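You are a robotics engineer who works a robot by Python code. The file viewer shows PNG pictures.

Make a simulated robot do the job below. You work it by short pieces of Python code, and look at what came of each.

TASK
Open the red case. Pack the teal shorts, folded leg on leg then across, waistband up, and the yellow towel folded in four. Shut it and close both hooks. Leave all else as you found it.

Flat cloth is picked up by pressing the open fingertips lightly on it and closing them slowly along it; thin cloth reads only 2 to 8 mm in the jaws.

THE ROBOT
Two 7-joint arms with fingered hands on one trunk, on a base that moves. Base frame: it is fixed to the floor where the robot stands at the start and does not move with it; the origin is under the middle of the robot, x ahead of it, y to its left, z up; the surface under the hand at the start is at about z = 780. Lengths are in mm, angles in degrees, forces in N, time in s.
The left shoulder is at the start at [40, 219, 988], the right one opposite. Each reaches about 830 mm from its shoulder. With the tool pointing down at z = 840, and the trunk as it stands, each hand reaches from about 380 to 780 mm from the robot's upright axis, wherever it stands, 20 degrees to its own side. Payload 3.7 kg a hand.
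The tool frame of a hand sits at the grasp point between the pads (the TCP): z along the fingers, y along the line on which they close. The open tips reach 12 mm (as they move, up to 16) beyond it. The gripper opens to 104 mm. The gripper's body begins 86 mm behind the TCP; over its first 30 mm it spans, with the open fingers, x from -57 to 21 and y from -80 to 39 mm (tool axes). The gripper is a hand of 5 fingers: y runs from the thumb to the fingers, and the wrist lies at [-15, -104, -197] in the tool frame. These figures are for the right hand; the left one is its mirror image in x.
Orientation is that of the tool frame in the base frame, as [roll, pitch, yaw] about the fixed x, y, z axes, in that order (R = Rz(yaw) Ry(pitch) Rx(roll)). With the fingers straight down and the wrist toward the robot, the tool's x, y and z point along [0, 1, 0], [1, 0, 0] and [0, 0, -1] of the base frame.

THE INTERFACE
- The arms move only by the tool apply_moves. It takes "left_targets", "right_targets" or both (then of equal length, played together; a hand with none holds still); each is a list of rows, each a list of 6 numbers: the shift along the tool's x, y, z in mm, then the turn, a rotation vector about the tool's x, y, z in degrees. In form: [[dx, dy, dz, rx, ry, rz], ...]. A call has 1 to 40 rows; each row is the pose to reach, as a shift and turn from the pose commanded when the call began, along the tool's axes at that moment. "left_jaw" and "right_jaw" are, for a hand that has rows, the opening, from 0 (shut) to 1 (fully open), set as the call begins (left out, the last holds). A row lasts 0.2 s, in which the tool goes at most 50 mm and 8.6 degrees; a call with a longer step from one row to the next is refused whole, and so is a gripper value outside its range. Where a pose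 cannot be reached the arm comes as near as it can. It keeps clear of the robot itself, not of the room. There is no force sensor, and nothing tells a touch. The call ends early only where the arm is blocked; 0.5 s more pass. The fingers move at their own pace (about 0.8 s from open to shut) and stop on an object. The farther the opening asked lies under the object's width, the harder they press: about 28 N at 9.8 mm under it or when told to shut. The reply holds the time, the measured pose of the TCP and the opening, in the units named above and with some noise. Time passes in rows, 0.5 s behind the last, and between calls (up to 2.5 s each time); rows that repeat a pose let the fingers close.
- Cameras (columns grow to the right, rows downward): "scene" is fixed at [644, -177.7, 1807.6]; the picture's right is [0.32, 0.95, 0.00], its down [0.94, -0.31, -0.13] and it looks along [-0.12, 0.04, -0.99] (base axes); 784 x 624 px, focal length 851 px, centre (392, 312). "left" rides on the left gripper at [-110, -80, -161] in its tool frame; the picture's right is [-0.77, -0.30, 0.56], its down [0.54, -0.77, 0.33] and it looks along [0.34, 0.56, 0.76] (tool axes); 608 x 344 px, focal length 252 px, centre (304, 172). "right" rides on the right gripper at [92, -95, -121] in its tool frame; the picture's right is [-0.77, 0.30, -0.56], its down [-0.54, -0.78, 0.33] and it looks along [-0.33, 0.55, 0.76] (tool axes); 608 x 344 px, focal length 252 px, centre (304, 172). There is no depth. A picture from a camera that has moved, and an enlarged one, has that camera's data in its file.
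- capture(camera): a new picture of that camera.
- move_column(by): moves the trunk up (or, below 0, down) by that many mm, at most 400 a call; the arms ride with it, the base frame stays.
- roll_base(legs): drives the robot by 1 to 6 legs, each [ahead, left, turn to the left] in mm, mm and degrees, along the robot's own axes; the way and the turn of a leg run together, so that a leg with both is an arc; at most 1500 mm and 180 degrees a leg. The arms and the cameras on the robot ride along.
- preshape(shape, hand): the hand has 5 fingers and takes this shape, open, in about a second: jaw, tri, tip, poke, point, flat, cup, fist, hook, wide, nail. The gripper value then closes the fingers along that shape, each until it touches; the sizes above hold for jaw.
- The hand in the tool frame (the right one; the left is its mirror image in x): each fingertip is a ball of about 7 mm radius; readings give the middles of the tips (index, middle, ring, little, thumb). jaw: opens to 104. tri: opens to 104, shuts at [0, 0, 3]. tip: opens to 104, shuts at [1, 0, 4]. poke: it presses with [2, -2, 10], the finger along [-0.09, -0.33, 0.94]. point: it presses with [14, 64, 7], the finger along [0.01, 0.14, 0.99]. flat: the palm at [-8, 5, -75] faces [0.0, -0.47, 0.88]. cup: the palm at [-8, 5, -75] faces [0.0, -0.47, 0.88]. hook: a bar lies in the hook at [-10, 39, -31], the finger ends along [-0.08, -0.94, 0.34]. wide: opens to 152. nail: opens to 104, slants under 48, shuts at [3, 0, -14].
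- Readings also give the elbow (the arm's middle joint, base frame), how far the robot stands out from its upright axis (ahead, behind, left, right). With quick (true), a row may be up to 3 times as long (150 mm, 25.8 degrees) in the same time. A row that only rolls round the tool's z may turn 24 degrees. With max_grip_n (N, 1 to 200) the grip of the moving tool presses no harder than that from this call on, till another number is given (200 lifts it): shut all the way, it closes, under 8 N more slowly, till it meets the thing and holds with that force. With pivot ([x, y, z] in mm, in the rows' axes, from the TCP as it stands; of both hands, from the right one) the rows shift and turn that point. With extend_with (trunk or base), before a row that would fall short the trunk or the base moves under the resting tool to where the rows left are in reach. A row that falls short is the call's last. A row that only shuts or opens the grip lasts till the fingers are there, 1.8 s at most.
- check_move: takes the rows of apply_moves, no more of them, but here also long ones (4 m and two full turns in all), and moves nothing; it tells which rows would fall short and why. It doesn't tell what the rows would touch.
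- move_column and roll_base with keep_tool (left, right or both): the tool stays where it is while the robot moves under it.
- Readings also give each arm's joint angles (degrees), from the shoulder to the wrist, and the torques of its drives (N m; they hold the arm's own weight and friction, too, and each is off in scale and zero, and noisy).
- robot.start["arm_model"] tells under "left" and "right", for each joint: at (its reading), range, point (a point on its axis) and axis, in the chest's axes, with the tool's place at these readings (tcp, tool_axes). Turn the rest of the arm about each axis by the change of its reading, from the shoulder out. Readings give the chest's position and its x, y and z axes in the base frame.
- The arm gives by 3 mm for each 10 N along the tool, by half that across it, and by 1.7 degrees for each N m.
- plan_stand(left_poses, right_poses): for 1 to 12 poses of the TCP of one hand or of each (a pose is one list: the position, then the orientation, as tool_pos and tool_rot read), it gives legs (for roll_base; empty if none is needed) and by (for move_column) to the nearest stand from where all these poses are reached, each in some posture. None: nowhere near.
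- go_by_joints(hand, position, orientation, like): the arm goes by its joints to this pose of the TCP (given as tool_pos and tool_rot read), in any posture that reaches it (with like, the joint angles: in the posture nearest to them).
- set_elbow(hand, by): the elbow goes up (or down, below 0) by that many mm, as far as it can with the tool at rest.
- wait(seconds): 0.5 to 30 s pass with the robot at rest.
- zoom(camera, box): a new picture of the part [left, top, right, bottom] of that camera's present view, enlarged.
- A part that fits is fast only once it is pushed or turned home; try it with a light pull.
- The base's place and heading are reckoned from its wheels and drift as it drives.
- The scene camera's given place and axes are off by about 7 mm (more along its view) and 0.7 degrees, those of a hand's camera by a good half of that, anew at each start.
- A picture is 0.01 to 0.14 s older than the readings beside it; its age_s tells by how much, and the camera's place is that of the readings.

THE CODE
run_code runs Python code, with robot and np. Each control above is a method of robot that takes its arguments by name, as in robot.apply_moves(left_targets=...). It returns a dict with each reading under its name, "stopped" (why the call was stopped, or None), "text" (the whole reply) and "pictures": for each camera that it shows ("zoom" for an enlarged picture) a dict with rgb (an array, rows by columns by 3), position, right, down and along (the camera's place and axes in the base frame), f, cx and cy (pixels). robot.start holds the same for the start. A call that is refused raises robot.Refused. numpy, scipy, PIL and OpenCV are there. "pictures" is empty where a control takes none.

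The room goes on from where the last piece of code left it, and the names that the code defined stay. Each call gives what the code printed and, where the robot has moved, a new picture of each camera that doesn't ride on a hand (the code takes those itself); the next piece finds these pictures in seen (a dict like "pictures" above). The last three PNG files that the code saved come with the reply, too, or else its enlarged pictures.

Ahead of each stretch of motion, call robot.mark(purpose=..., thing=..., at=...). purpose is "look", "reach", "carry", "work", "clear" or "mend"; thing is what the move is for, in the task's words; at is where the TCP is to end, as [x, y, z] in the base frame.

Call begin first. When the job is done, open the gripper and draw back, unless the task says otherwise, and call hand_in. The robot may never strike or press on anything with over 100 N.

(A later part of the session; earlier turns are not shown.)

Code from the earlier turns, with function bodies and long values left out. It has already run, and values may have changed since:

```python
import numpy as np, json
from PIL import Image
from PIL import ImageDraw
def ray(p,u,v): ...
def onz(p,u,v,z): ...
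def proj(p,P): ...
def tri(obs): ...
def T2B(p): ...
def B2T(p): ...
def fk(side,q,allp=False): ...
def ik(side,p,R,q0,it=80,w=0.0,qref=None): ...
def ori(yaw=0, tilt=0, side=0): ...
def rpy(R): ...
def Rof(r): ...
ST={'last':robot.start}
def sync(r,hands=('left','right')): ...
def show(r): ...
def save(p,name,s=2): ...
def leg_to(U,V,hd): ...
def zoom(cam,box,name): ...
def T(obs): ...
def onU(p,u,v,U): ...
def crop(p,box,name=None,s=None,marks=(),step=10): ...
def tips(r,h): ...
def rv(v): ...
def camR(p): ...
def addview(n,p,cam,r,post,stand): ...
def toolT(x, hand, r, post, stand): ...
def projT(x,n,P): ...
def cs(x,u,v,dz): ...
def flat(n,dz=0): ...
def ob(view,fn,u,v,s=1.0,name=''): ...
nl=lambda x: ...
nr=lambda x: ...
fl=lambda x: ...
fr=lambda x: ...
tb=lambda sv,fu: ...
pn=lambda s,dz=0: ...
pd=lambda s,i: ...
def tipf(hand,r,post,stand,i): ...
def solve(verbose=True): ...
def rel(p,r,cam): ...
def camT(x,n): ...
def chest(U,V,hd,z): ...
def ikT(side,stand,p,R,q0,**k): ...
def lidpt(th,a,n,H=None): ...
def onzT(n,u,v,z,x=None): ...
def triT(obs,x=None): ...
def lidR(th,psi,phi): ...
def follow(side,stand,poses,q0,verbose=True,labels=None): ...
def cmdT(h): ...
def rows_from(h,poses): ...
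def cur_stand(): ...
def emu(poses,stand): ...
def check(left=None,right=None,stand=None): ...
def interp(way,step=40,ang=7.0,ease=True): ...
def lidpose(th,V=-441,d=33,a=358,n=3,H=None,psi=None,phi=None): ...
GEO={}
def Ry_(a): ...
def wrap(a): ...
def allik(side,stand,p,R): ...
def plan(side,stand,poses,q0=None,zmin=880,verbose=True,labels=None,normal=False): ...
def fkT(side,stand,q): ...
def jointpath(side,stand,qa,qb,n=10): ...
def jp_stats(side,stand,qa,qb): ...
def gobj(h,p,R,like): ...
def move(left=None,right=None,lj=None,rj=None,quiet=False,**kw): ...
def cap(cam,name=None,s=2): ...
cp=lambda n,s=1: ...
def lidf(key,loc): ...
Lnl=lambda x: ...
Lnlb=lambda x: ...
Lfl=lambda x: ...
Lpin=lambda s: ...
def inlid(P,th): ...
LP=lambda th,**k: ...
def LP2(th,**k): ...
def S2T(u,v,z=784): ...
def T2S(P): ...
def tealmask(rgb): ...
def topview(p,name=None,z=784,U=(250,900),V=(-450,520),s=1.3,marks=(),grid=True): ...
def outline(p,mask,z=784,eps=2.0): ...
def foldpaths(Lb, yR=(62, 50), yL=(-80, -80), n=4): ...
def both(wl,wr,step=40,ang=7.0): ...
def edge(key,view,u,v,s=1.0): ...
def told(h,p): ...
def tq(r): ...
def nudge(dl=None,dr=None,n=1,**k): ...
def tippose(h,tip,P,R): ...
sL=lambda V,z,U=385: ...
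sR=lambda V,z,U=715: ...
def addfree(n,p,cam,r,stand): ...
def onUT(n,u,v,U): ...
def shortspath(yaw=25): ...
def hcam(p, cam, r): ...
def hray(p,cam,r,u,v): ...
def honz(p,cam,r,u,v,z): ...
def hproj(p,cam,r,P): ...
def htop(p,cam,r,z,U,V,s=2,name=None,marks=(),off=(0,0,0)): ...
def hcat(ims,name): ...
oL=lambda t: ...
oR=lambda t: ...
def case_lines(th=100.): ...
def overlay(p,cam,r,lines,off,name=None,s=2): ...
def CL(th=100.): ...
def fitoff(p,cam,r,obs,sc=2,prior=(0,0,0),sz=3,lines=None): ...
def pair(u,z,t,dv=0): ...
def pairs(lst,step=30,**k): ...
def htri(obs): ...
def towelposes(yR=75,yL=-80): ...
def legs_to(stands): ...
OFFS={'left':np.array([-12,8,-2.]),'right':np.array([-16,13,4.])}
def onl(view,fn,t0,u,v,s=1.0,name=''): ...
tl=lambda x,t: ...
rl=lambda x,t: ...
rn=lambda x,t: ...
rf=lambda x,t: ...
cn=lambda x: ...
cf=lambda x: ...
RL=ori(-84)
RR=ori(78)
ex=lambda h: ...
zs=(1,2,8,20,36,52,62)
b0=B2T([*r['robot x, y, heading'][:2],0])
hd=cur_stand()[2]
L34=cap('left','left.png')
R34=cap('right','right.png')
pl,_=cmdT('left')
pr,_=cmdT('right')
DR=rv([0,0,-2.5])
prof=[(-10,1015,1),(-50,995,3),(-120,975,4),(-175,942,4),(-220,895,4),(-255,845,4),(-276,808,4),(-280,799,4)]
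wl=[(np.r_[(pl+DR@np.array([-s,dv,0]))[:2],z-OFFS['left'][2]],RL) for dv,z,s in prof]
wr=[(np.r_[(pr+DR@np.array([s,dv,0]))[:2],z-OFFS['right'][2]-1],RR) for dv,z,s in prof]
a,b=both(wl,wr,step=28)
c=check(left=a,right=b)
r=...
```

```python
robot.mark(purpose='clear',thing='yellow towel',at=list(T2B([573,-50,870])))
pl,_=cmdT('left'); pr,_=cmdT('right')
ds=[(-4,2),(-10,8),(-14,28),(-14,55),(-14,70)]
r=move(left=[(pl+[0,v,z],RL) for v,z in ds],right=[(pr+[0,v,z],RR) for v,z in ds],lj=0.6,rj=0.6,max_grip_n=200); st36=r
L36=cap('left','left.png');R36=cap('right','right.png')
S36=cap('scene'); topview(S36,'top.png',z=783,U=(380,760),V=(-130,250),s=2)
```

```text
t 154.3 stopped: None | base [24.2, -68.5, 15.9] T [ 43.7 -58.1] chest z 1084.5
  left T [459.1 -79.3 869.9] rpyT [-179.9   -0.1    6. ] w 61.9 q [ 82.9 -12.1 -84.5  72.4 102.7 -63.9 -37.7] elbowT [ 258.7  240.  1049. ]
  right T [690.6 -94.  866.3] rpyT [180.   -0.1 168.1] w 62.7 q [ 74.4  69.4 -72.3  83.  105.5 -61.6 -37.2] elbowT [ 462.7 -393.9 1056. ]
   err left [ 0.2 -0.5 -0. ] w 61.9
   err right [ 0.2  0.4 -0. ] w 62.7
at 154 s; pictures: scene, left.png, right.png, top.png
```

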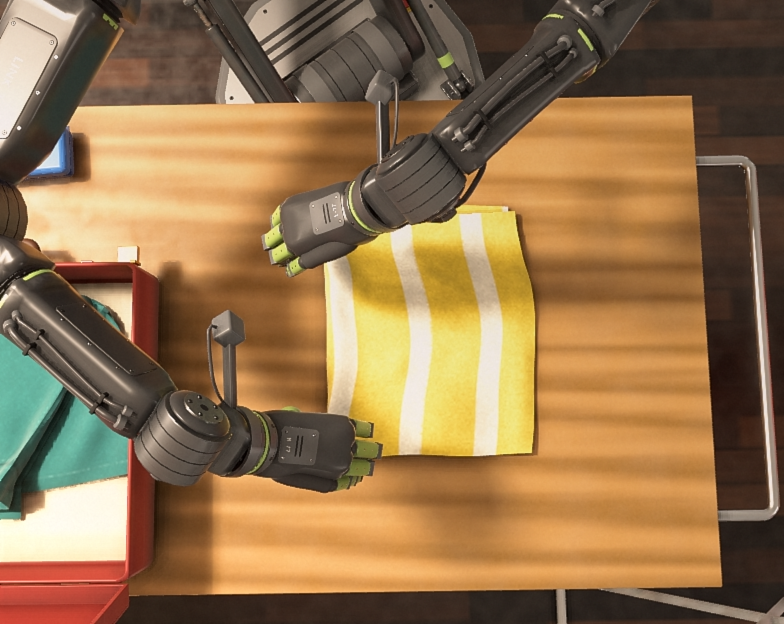

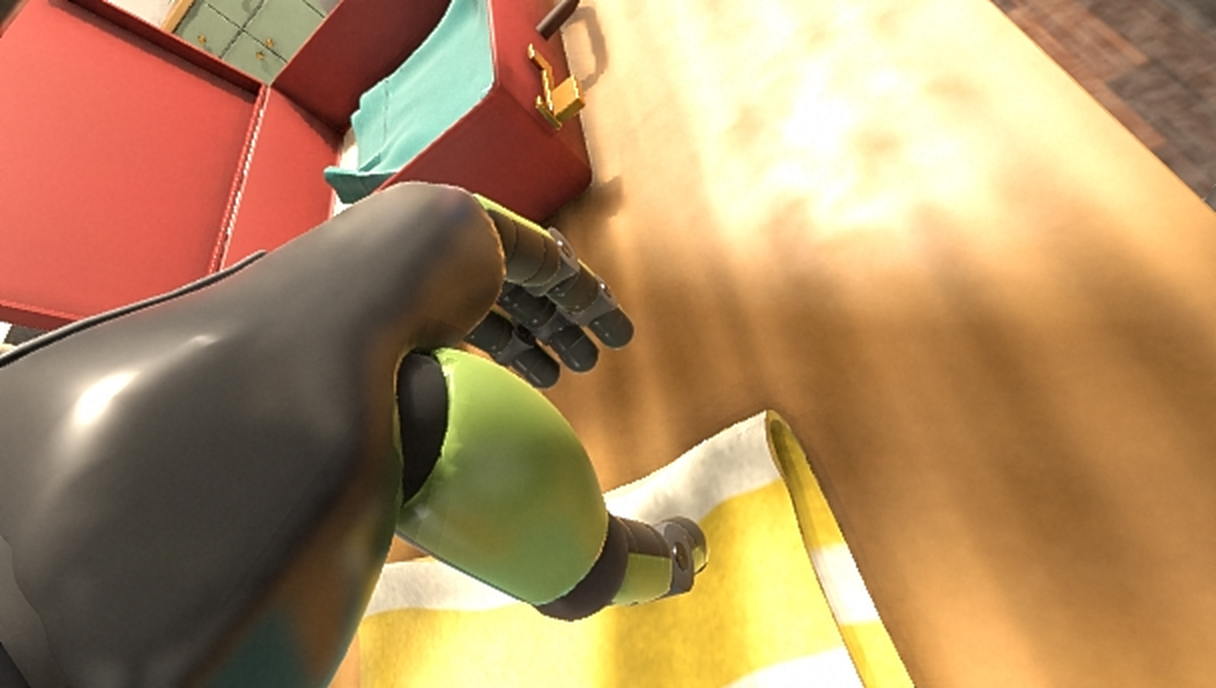

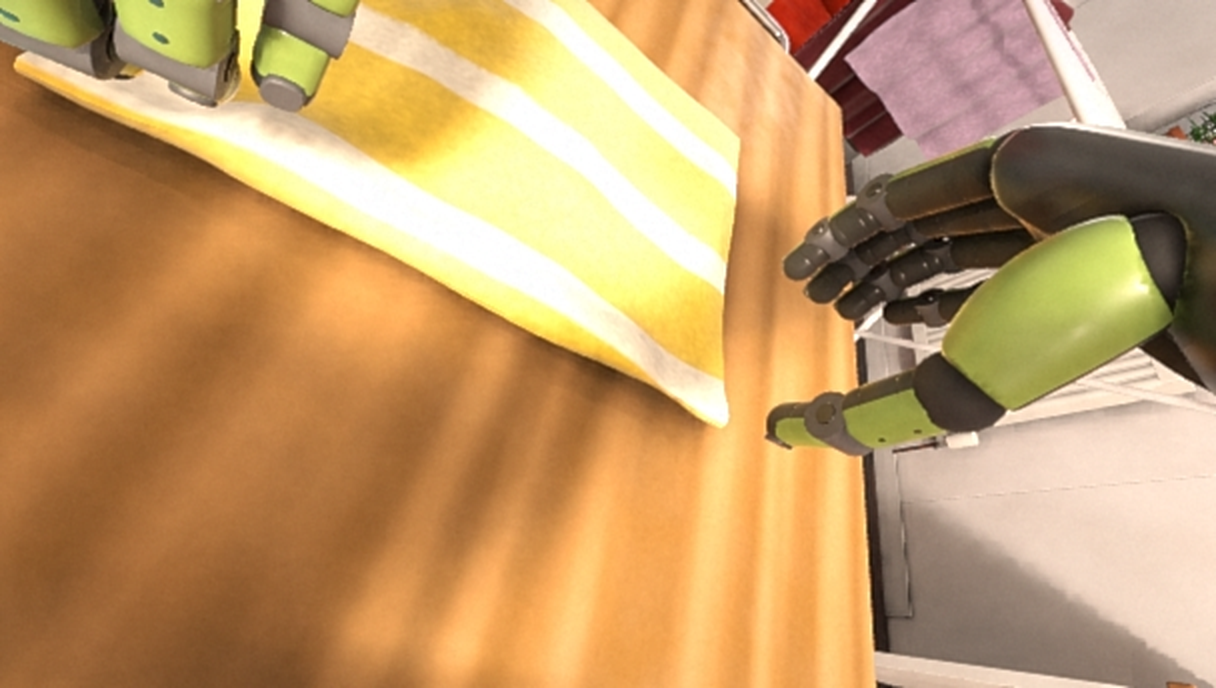

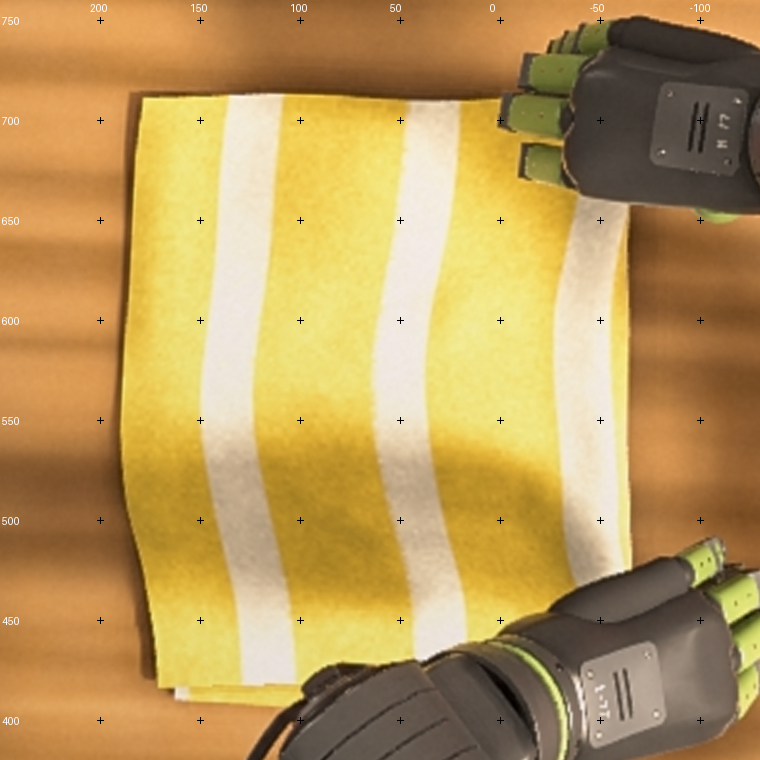

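```python
Z=zoom('scene',[430,180,560,260],'z1.png')
crop(R34,(0,0,460,260),'a.png',3)
crop(L34,(280,170,470,300),'b.png',6)
```

```text
a.png box (0, 0, 460, 260) scale 3
b.png box (280, 170, 470, 300) scale 6
at 154 s; pictures: z1.png, a.png, b.png
```

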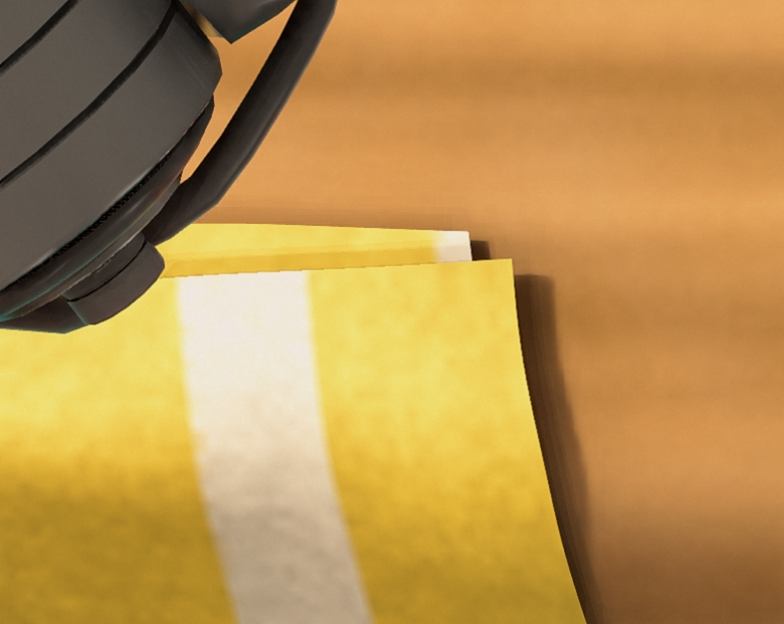

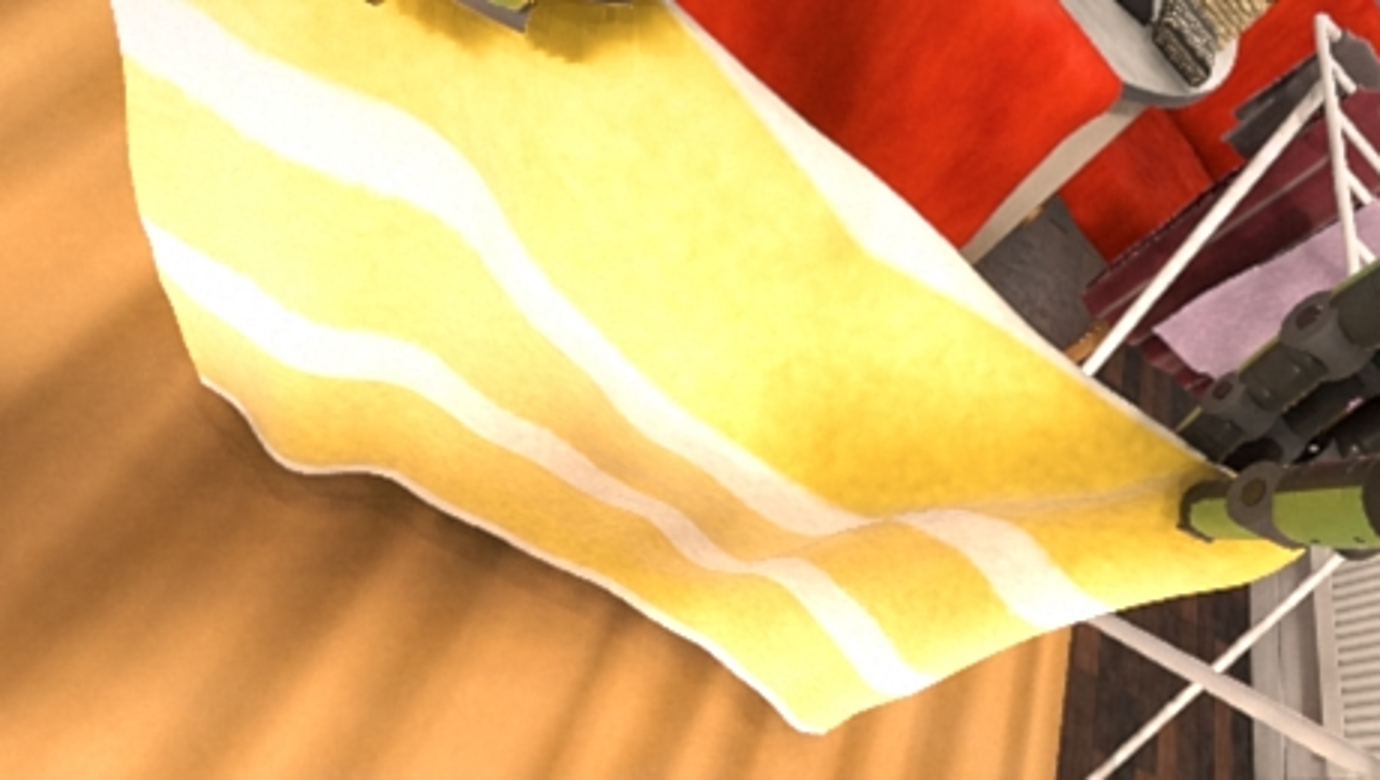

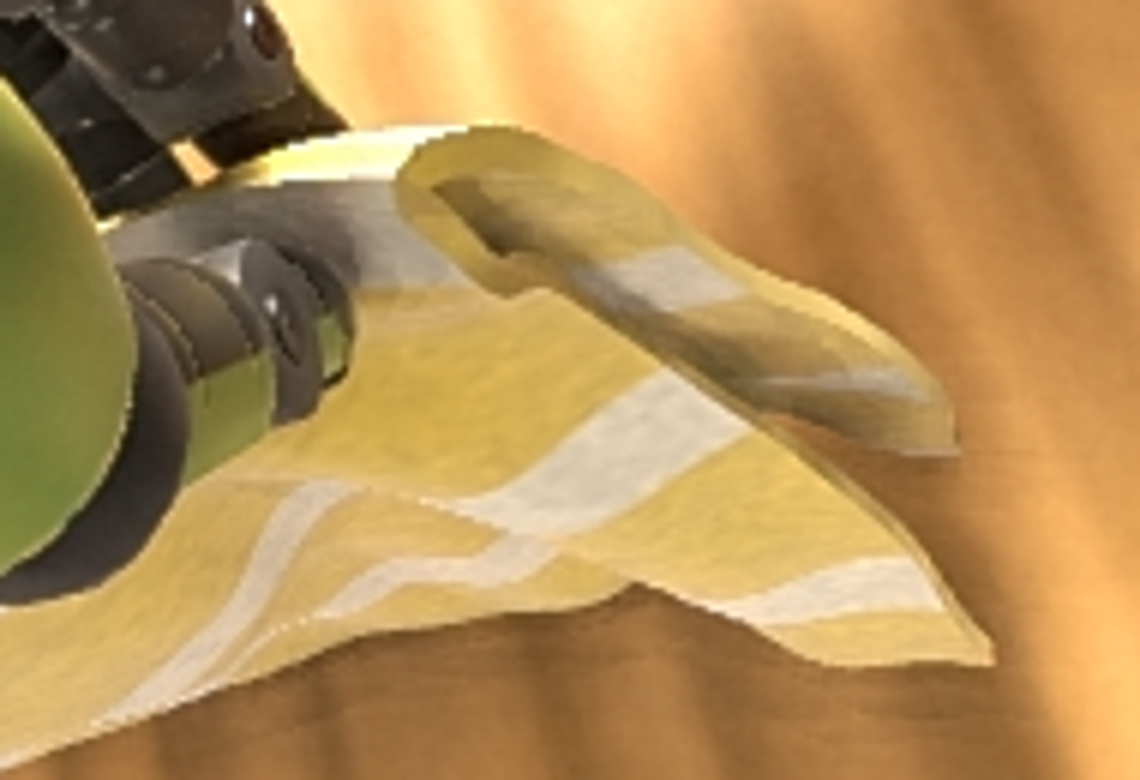

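```python
ps=cap('scene','s.png',1); topview(ps,'top.png',z=786,U=(250,900),V=(-450,420),s=1.4)
print(OFFS,cur_stand())
```

```text
{'left': array([-24.3,  22.4,  -0.9]), 'right': array([-29.2,  36.4,   1.7])} (np.float64(47.77234210436199), np.float64(-61.06065287780503), np.float64(33.4), np.float64(1084.5))
at 154 s; pictures: s.png, top.png
```

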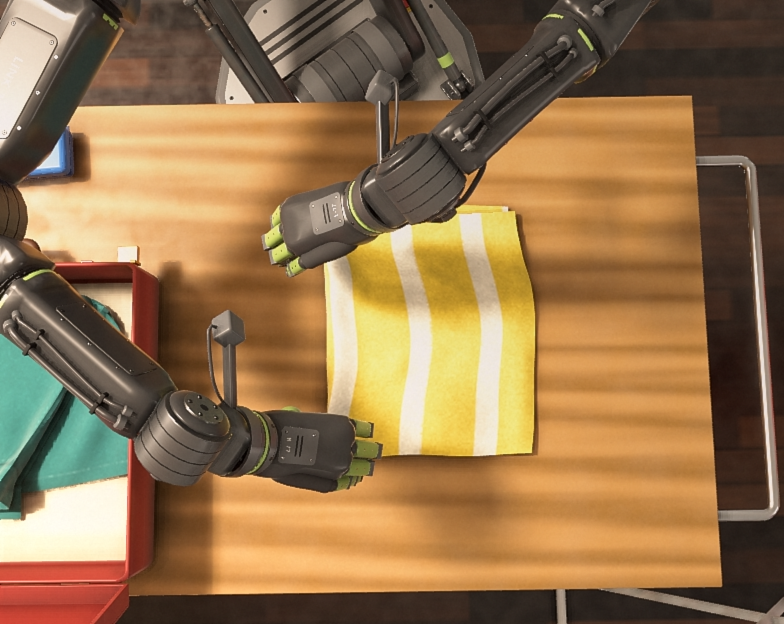

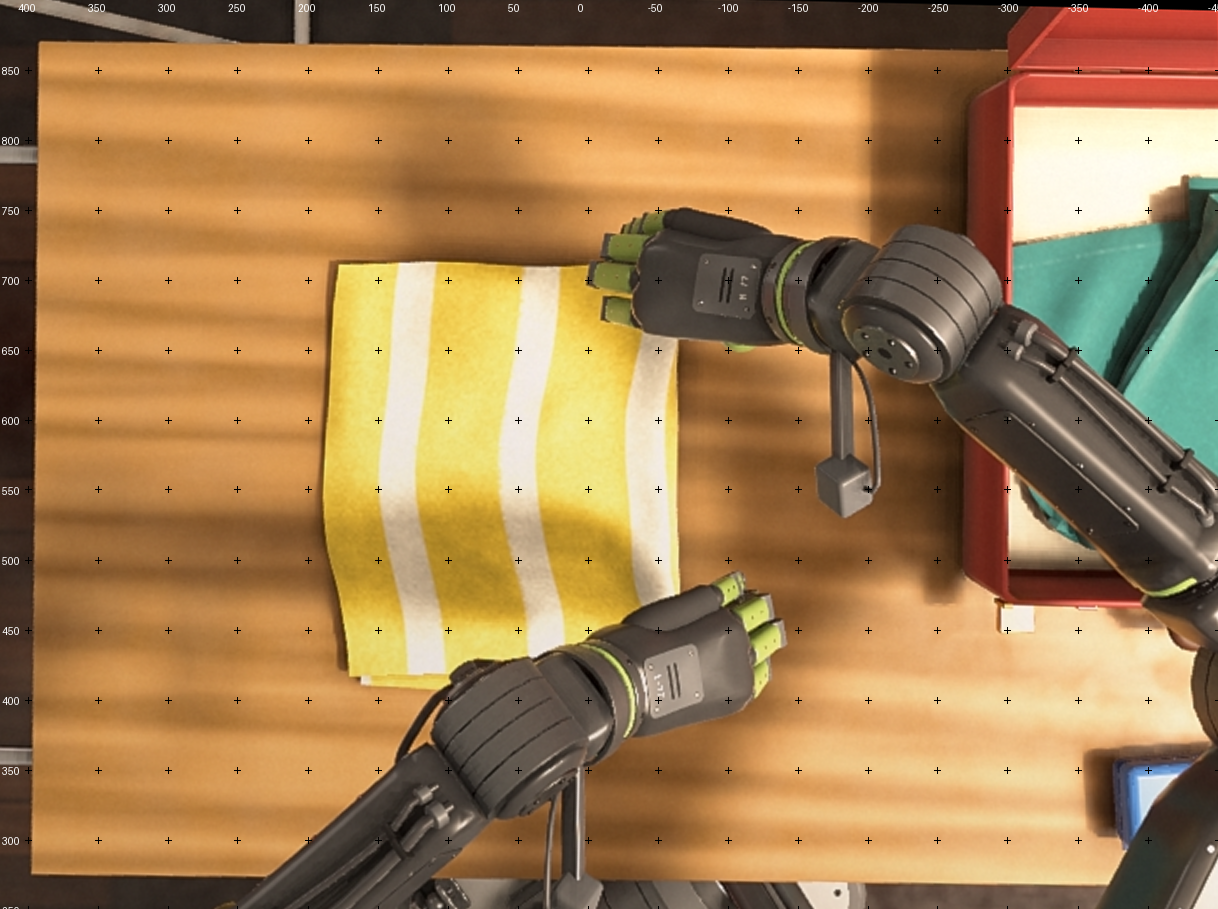

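```python
r=ST['last']; print(GEO['left']['S'],GEO['left']['off'],GEO['right']['S'],GEO['right']['off']); print({k:v for k,v in GEO['left'].items() if k not in('S','off')})
pl=cap('left'); pr=cap('right')
L=CL()
overlay(pl,'left',r,list(L.values()),(-13,22,0),'l.png'); overlay(pr,'right',r,list(L.values()),(-18,36,0),'r.png')
print(r['text'])
```

```text
[ 38.9 219.9   0.5] [  14.9 -104.4 -197.3] [  38.8 -218.3    0.8] [ -15.  -104.5 -197.2]
{'E': array([  20.3,   -0.2, -317.2]), 'F': array([ -19.6,   -0.3, -292.9]), 'R0': array([[ 0. ,  0.8, -0.6],
       [ 1. , -0. , -0. ],
       [-0. , -0.6, -0.8]]), 'sg': 1, 'D': array([610.1, 610.1, 610.2, ...,  47.6,  47.2,  46.7], shape=(1801,)), 'i0': 75}
t: 154.3
left_tool_pos: [414.0, -213.7, 869.9]
left_tool_rot: [-179.9, -0.1, -11.5]
left_gripper_width: 61.9
left_shape: jaw
left_fingertips: [[-5.8, 38.2, 4.1], [10.7, 37.1, 4.3], [27.0, 38.9, -0.2], [43.6, 39.3, -11.8], [0.0, -38.9, 3.1]]
left_joint angles: [82.9, -12.1, -84.5, 72.4, 102.7, -63.9, -37.7]
left_joint torques: [20.63, -1.62, 4.68, 0.87, 0.62, 0.42, 0.0]
left_elbow: [318.9, 151.1, 1049.0]
right_tool_pos: [630.4, -297.3, 866.3]
right_tool_rot: [180.0, -0.1, 150.6]
right_gripper_width: 62.7
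right_shape: jaw
right_fingertips: [[6.2, 39.1, 3.5], [-11.4, 38.4, 3.5], [-27.3, 38.8, -0.5], [-43.0, 40.0, -11.8], [0.1, -39.4, 3.3]]
right_joint angles: [74.4, 69.4, -72.3, 83.0, 105.5, -61.6, -37.2]
right_joint torques: [11.25, 3.69, 7.69, 0.28, 0.41, 0.58, -0.11]
right_elbow: [322.8, -514.8, 1056.0]
left joints allow a turn about the tool's z of: [30.0, -100.0]
right joints allow a turn about the tool's z of: [220.0, -80.0]
trunk travel left (down, up): [-323.0, 148.0]
robot x, y, heading: [24.2, -68.5, 15.9]
stands out: [590.0, 390.0, 280.0, 580.0]
chest position: [27.2, -72.6, 1084.5]
chest axes: [[0.9622, 0.2725, -0.0018], [-0.2724, 0.9622, 0.0028], [0.0025, -0.0022, 1.0]]
at 154 s; pictures: l.png, r.png
```

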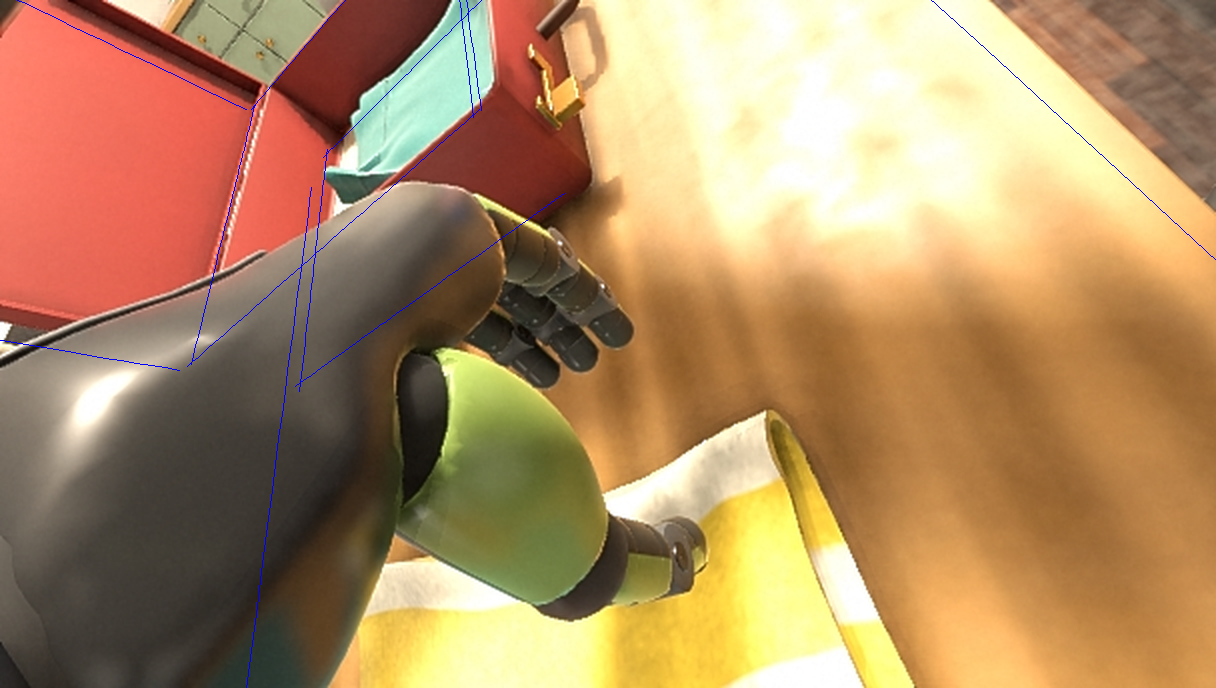

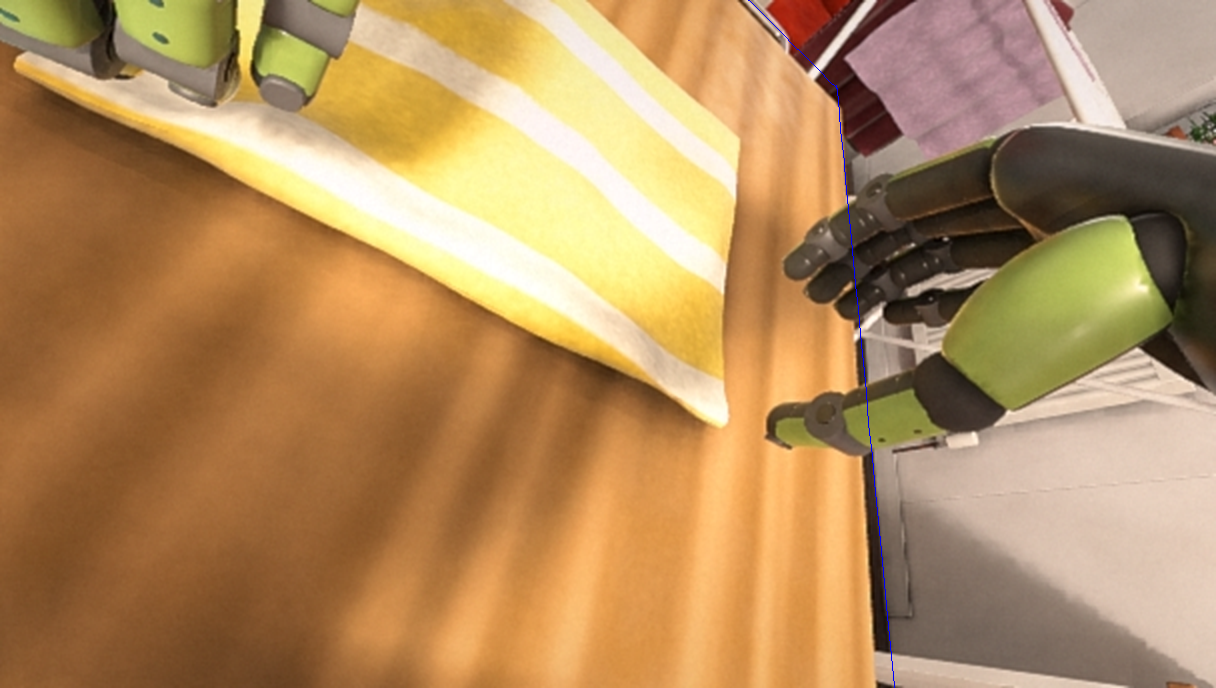

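```python
fl=fitoff(pl,'left',r,[('tnear',995,0),('tnear',1216,214),('rimR',330,14),('rimR',275,80),('rimFo',493,30),('rimFo',495,80),('rimL',440,145),('rimL',400,178),('lidL',100,318),('lidR',180,35),('lidR',240,73)],prior=(-13,22,0))
fr=fitoff(pr,'right',r,[('tfar',845,200),('tfar',866,550),('tfar',874,660),('tleft',750,8),('tleft',800,62),(np.array([712,180,783.]),738,138)],prior=(-18,36,0))
st=cur_stand()
for h,V,y in (('left',145,-20),('right',-35,20)):
    print(h); 
    p0=cmdT(h); way=[p0,(np.array([562,V,850])+[15,-28,0],ori(y-2.5)),(np.array([562,V,793])+[15,-28,0],ori(y-2.5))]
    P=interp(way,40,10)
    plan(h,st,P,normal=True,q0=np.array(r[h+'_joint angles']))
```

```text
left offset [-7.9 22.6 -0.8 -0.  -0.5  3. ] res [ 0.7  0.8 -0.7  0.4  1.2  2.8  2.3  2.   3.1  2.2 -4.3]
right offset [-15.5  31.6   4.4   0.1  -0.6   2.5] res [ 1.1  0.8 -0.   0.3 -0.4  0.7 -0.7 -0.7]
left
no solution at 0 [468.  -63.8 868.4] D 515.0
right
   0 [682. -92. 865.] [ 71.  71. -70.  88. 101. -59. -29.] mg 40 el [ 459. -404. 1054.] wr [ 666. -196. 1062.]
   1 [664. -87. 863.] [ 65.  74. -65.  97.  90. -56. -11.] mg 40 el [ 449. -417. 1049.] wr [ 632. -188. 1060.]
   2 [647. -82. 860.] [ 59.  75. -59. 105.  78. -56.   8.] mg 40 el [ 442. -424. 1044.] wr [ 598. -176. 1057.]
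   3 [629. -77. 857.] [ 55.  75. -55. 113.  67. -60.  27.] mg 40 el [ 439. -426. 1038.] wr [ 566. -162. 1055.]
   4 [612. -73. 855.] [ 52.  74. -53. 119.  57. -66.  43.] mg 40 el [ 441. -423. 1031.] wr [ 536. -146. 1052.]
   5 [594. -68. 852.] [ 52.  71. -54. 124.  50. -75.  58.] mg 40 el [ 446. -414. 1023.] wr [ 507. -128. 1050.]
   6 [577. -63. 849.] [ 53.  68. -56. 128.  44. -84.  70.] mg 31 el [ 454. -399. 1014.] wr [ 482. -109. 1046.]
   7 [577. -63. 812.] [ 45.  67. -54. 126.  38. -81.  71.] mg 34 el [ 447. -400.  994.] wr [ 482. -109. 1009.]
   8 [577. -63. 793.] [ 41.  66. -54. 125.  35. -79.  71.] mg 36 el [ 444. -400.  984.] wr [ 482. -109.  990.]
at 154 s; pictures: none, as the robot has not moved
```

```python
print([ (j['range']) for j in robot.start['arm_model']['left']['joints']] if 'joints' in robot.start['arm_model']['left'] else robot.start['arm_model']['left'])
h,V,y='left',145,-20
P=[(np.array([562,V,z])+[12,-28,0],ori(y-2.7)) for z in (850,793,900,1000,1050)]
plan(h,st,P,normal=True,q0=np.array(r[h+'_joint angles']))
h,V,y='right',-35,20
P=[(np.array([562,V,z])+[12,-28,0],ori(y-2.7)) for z in (850,793,900,1000,1050)]
plan(h,st,P,normal=True,q0=np.array(r[h+'_joint angles']))
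```

```text
{'at': [66.16, 13.62, -29.6, 93.34, 26.6, -111.61, 32.38], 'range': [[-66.0, 170.0], [-23.0, 147.0], [-147.0, 147.0], [2.0, 144.0], [-164.0, 164.0], [-115.0, 115.0], [-172.0, 172.0]], 'point': [[38.8, 151.4, 0.5], [38.8, 219.9, 0.5], [123.4, 242.3, -36.8], [330.0, 285.0, -108.9], [386.2, 243.0, -43.6], [466.7, 144.9, 109.9], [500.1, 145.0, 66.2]], 'axis': [[0.0, -1.0, 0.0008], [0.403, 0.0007, 0.9152], [-0.8894, -0.2352, 0.3919], [-0.0117, -0.8455, -0.5339], [-0.4042, 0.4923, -0.7708], [-0.4199, -0.8486, -0.3218], [-0.6066, -0.0013, 0.795]], 'slides': [False, False, False, False, False, False, False], 'tcp': [572.4, 130.0, -86.7], 'tool_axes': [[-0.007, 1.0, -0.0036], [1.0, 0.007, 0.006], [0.006, -0.0036, -1.0]]}
   0 [574 117 850] [ 85.   3. -90.  69.  78. -52.  13.] mg 26 el [ 227.  313. 1058.] wr [ 483.  171. 1047.]
   1 [574 117 793] [ 80.   2. -93.  66.  75. -47.  12.] mg 25 el [ 226.  307. 1029.] wr [483. 171. 990.]
   2 [574 117 900] [ 90.   3. -87.  69.  81. -56.  12.] mg 26 el [ 227.  314. 1084.] wr [ 483.  171. 1097.]
   3 [ 574  117 1000] [ 99.   1. -81.  65.  88. -65.   9.] mg 24 el [ 229.  304. 1136.] wr [ 483.  171. 1197.]
   4 [ 574  117 1050] [103.  -1. -78.  60.  92. -70.   7.] mg 22 el [ 230.  292. 1162.] wr [ 483.  171. 1247.]
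   0 [574 -63 850] [ 71.  71. -77. 128.  46. -80.  76.] mg 32 el [ 460. -401. 1050.] wr [ 479. -108. 1047.]
   1 [574 -63 793] [ 66.  69. -84. 126.  37. -73.  81.] mg 37 el [ 460. -398. 1036.] wr [ 479. -108.  990.]
   2 [574 -63 900] [ 86.  71. -83. 129.  56. -83.  75.] mg 31 el [ 463. -401. 1080.] wr [ 479. -108. 1097.]
   3 [ 574  -63 1000] [106.  69. -84. 124.  71. -91.  69.] mg 24 el [ 466. -392. 1124.] wr [ 479. -108. 1197.]
   4 [ 574  -63 1050] [118.  66. -89. 120.  78. -94.  67.] mg 21 el [ 463. -387. 1155.] wr [ 479. -108. 1247.]
at 154 s; pictures: none, as the robot has not moved
```

```python
OFFS['left']=np.array([-15.5,27.5,-1.]); OFFS['right']=np.array([-13.5,27.,3.])
HD=2.7
YL,YR=-20,20
gL=np.array([563,147,0.]); gR=np.array([563,-37,0.])
wl=[(told('left',gL+[0,0,832]),ori(YL-HD))]; wr=[(told('right',gR+[0,0,832]),ori(YR-HD))]
A,B=both(wl,wr,step=30,ang=7.5); print(len(A))
c=check(left=A,right=B)
for stand in [(44,-430,5,1084),(44,-410,10,1084),(44,-400,15,1084),(44,-410,10,1150),(44,-410,10,1218)]:
    out=[]
    for h,V,y in (('left',-362,-20),('right',-546,20)):
        P=[(np.array(p,float),rv([0,-t,0])@ori(y)) for p,t in (((700,V,1040),0),((720,V,940),0),((650,V,870),0),((590,V,835),-4),((553,V,822),-8),((553,V,965),0))]
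        o=plan(h,stand,P,normal=True,verbose=False); out.append(None if o is None else (round(o['margin']),round(o['jump'])))
    print(stand,out)
```

```text
10
every row is in reach
left fingertips at the last pose, as now bent (base frame): [[613.0, -88.0, 829.0], [624.0, -75.0, 829.0], [634.0, -63.0, 834.0], [646.0, -52.0, 846.0], [558.0, -34.0, 830.0]]
right fingertips at the last pose, as now bent (base frame): [[570.0, -228.0, 825.0], [569.0, -245.0, 825.0], [570.0, -261.0, 829.0], [572.0, -277.0, 841.0], [492.0, -234.0, 826.0]]
(44, -430, 5, 1084) [(25, 29), (25, 23)]
(44, -410, 10, 1084) [None, (31, 22)]
(44, -400, 15, 1084) [None, (32, 21)]
(44, -410, 10, 1150) [None, (33, 19)]
(44, -410, 10, 1218) [None, (25, 17)]
at 154 s; pictures: scene
```

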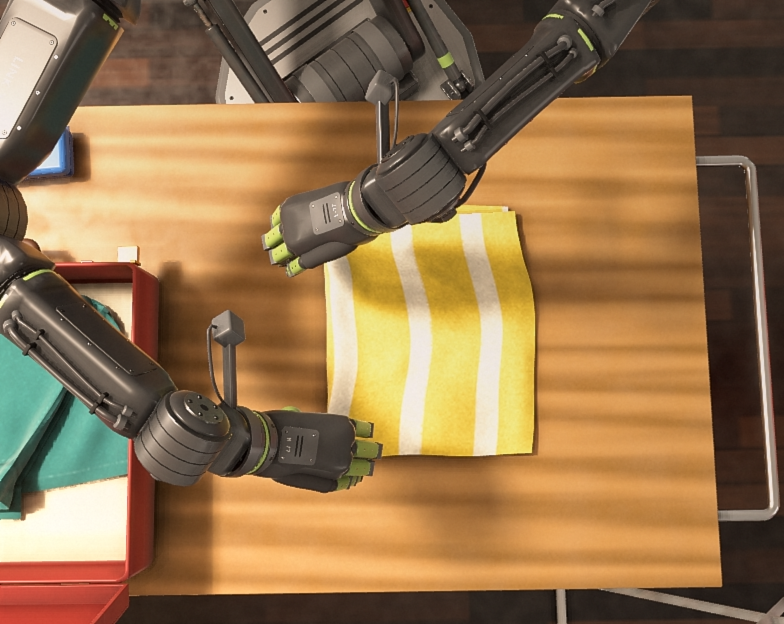

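```python
robot.mark(purpose='reach',thing='yellow towel',at=[float(v) for v in T2B(told('right',gR+[0,0,795]))])
r=move(left=A,right=B,lj=0.65,rj=0.65)
pl=cap('left','l.png'); pr=cap('right','r.png'); tq(r)
a=htop(pl,'left',r,786,(380,760),(-100,240),s=2,off=OFFS['left']); b=htop(pr,'right',r,786,(380,760),(-100,240),s=2,off=OFFS['right'])
hcat([a,b]).save('t.png') if True else None
```

```text
t 157.0 stopped: None | base [24.2, -68.5, 15.9] T [ 43.7 -58.1] chest z 1085.2
  left T [578.2 120.  833. ] rpyT [180.    0.   67.2] w 67.5 q [ 86.5   1.9 -95.4  67.   81.4 -47.   12.4] elbowT [ 227.9  311.9 1064.9]
  right T [576.6 -64.1 828.9] rpyT [179.9   0.1 107.2] w 67.8 q [ 70.1  70.6 -80.1 127.4  43.1 -77.2  77.7] elbowT [ 457.6 -401.2 1046.9]
   err left [-0.3  0.5  0. ] w 67.5
   err right [ 0.1 -0.1 -0.1] w 67.8
left tq [25.17, -0.5, 4.59, 0.33, -0.15, 0.6, -0.02] tips [[-7.0, 41.2, 3.4], [11.3, 40.5, 4.6], [27.0, 40.6, 0.1], [43.0, 43.3, -12.7], [-0.1, -42.6, 3.0]]
right tq [9.15, 2.77, 6.71, 0.53, -0.7, 0.25, -0.15] tips [[5.8, 40.1, 3.8], [-11.7, 40.7, 3.8], [-27.1, 41.8, 0.0], [-42.2, 43.5, -13.1], [0.1, -42.1, 2.7]]
Traceback (most recent call last):
  File "code99", line 6, in <module>
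    hcat([a,b]).save('t.png') if True else None
    ~~~~^^^^^^^
TypeError: hcat() missing 1 required positional argument: 'name'
at 157 s; pictures: scene, l.png, r.png
```

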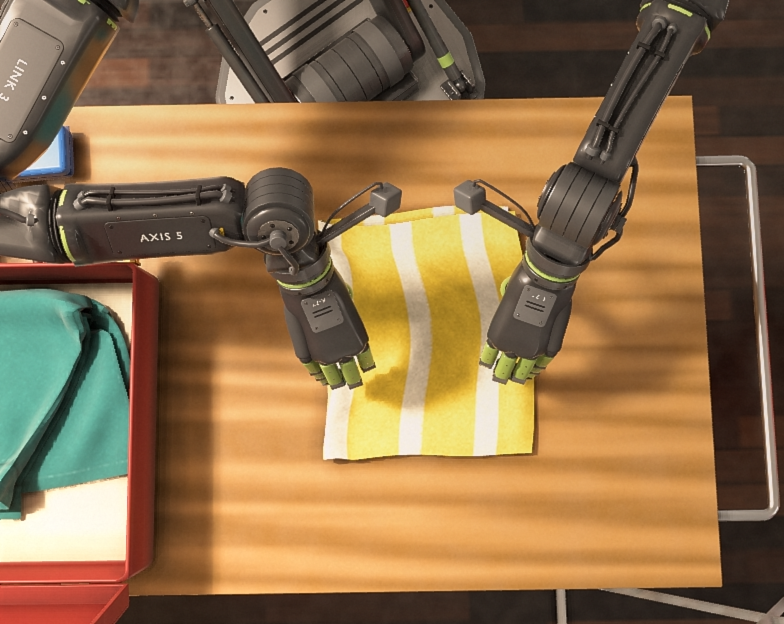

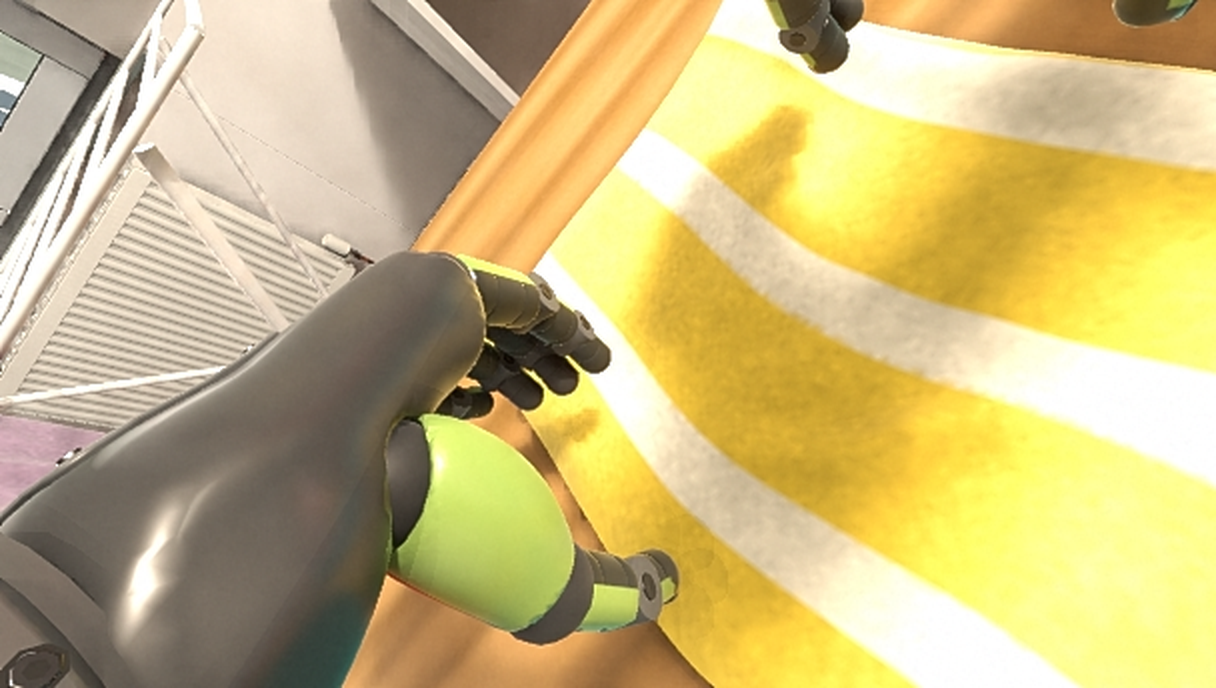

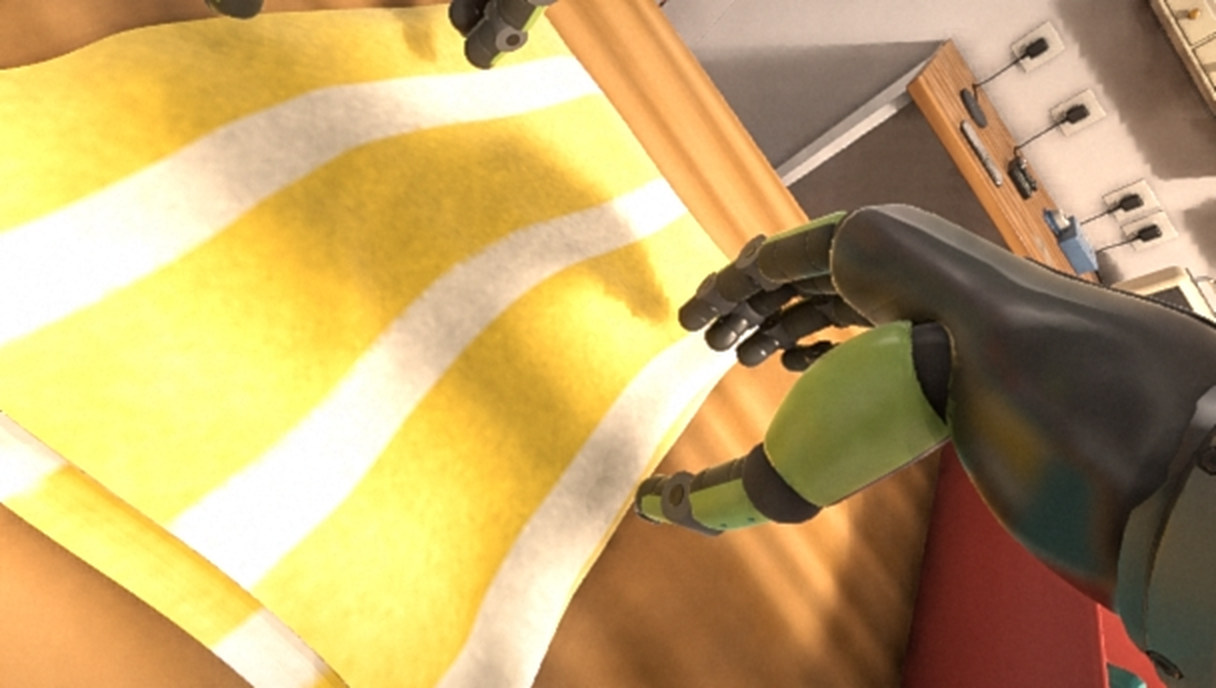

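```python
hcat([a,b],'t.png')
z=robot.zoom(camera='scene',box=[260,180,600,480])['pictures']['zoom']
im=Image.fromarray(z['rgb']); d=ImageDraw.Draw(im); sx=im.width/340
for h in ('left','right'):
    for t in tips(r,h):
        P=B2T(t)+OFFS[h]; u,v=T2S(P); x,y=(u-260)*sx,(v-180)*sx; d.ellipse([x-4,y-4,x+4,y+4],outline=(255,0,0),width=2); print(h,np.round(P))
im.save('z.png')
```

```text
left [598. 125. 829.]
left [604. 142. 827.]
left [611. 157. 832.]
left [619. 170. 845.]
left [523. 164. 829.]
right [600. -20. 828.]
right [605. -36. 828.]
right [611. -51. 832.]
right [617. -65. 845.]
right [523. -49. 829.]
at 157 s; pictures: t.png, z.png
```

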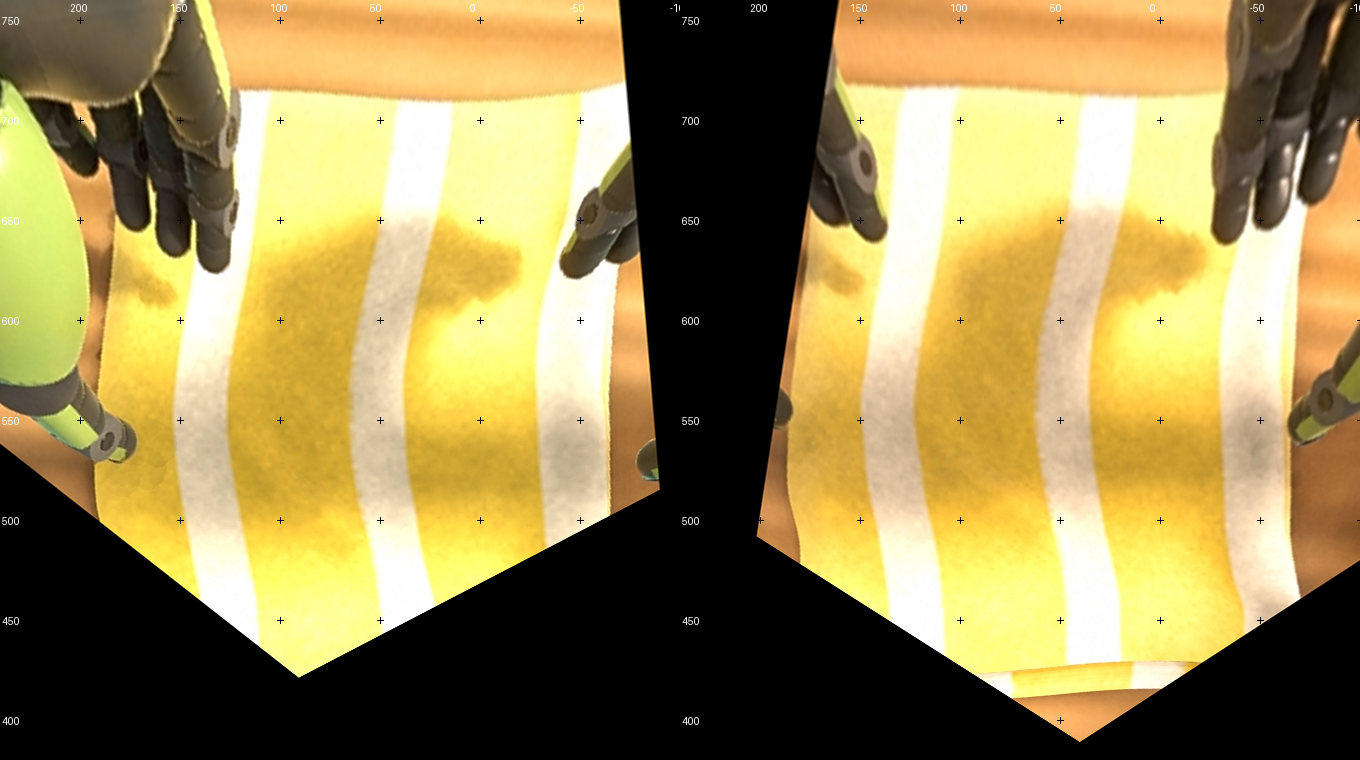

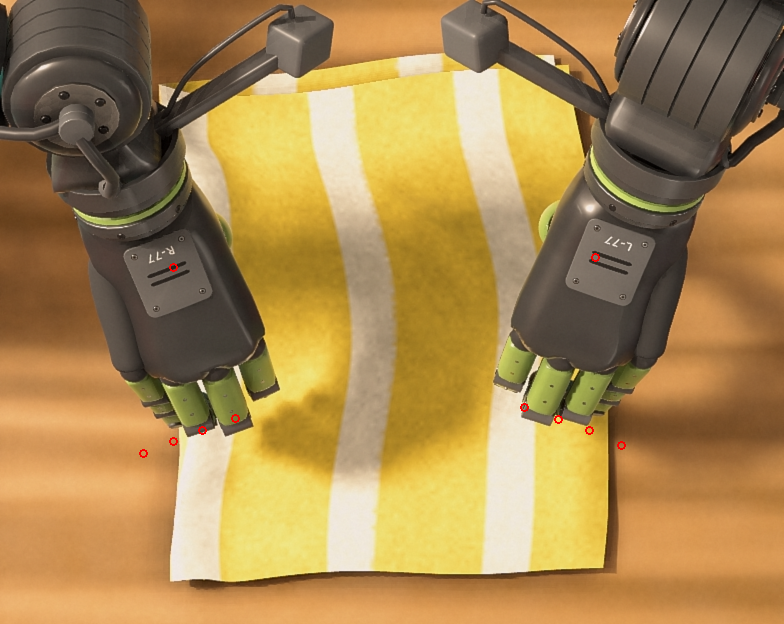

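```python
gL=np.array([563,138,0.]); gR=np.array([563,-36,0.])
wl=[(told('left',gL+[0,0,808]),ori(YL-HD)),(told('left',gL+[0,0,795]),ori(YL-HD))]; wr=[(told('right',gR+[0,0,808]),ori(YR-HD)),(told('right',gR+[0,0,795]),ori(YR-HD))]
A,B=both(wl,wr,step=12)
c=check(left=A,right=B)
if 'every' in c['text']:
    r=move(left=A,right=B); tq(r)
```

```text
every row is in reach
left fingertips at the last pose, as now bent (base frame): [[612.0, -99.0, 792.0], [623.0, -86.0, 792.0], [634.0, -74.0, 797.0], [645.0, -63.0, 810.0], [553.0, -41.0, 793.0]]
right fingertips at the last pose, as now bent (base frame): [[571.0, -227.0, 788.0], [572.0, -244.0, 788.0], [573.0, -260.0, 792.0], [574.0, -275.0, 805.0], [489.0, -233.0, 789.0]]
t 158.5 stopped: None | base [24.2, -68.5, 15.9] T [ 43.7 -58.1] chest z 1085.5
  left T [578.5 110.9 798.9] rpyT [179.7   0.   67.2] w 67.5 q [ 82.9   0.4 -96.7  65.2  78.  -44.2  13.4] elbowT [ 230.4  303.2 1043.9]
  right T [576.9 -62.4 792.9] rpyT [179.9   0.2 107.4] w 67.5 q [ 65.5  69.2 -82.1 125.   37.3 -73.7  80. ] elbowT [ 458.4 -396.3 1034. ]
   err left [0.  0.4 2.9] w 67.5
   err right [0.4 0.6 0.9] w 67.5
left tq [20.49, -1.35, 3.03, 0.13, 0.1, 0.11, -0.07] tips [[-7.0, 41.2, 3.4], [11.3, 40.5, 4.6], [27.0, 40.6, 0.1], [43.0, 43.3, -12.7], [-0.1, -42.6, 3.0]]
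right tq [8.3, 3.64, 5.62, 0.84, -0.35, 0.12, -0.19] tips [[6.5, 40.9, 3.7], [-11.7, 40.7, 3.8], [-27.1, 41.8, 0.0], [-42.2, 43.5, -13.1], [0.1, -42.1, 2.7]]
at 158 s; pictures: scene
```

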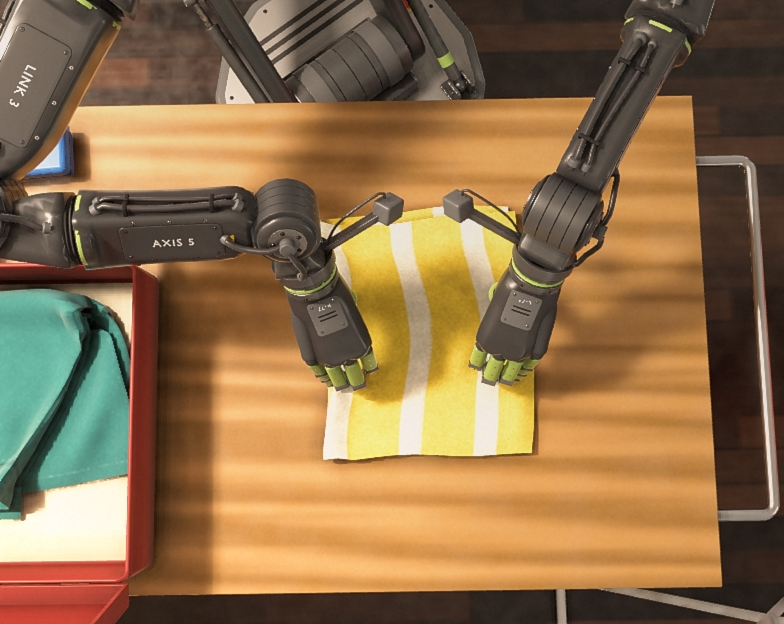

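```python
pl=cap('left','l.png'); pr=cap('right','r.png')
```

```text
at 158 s; pictures: l.png, r.png
```

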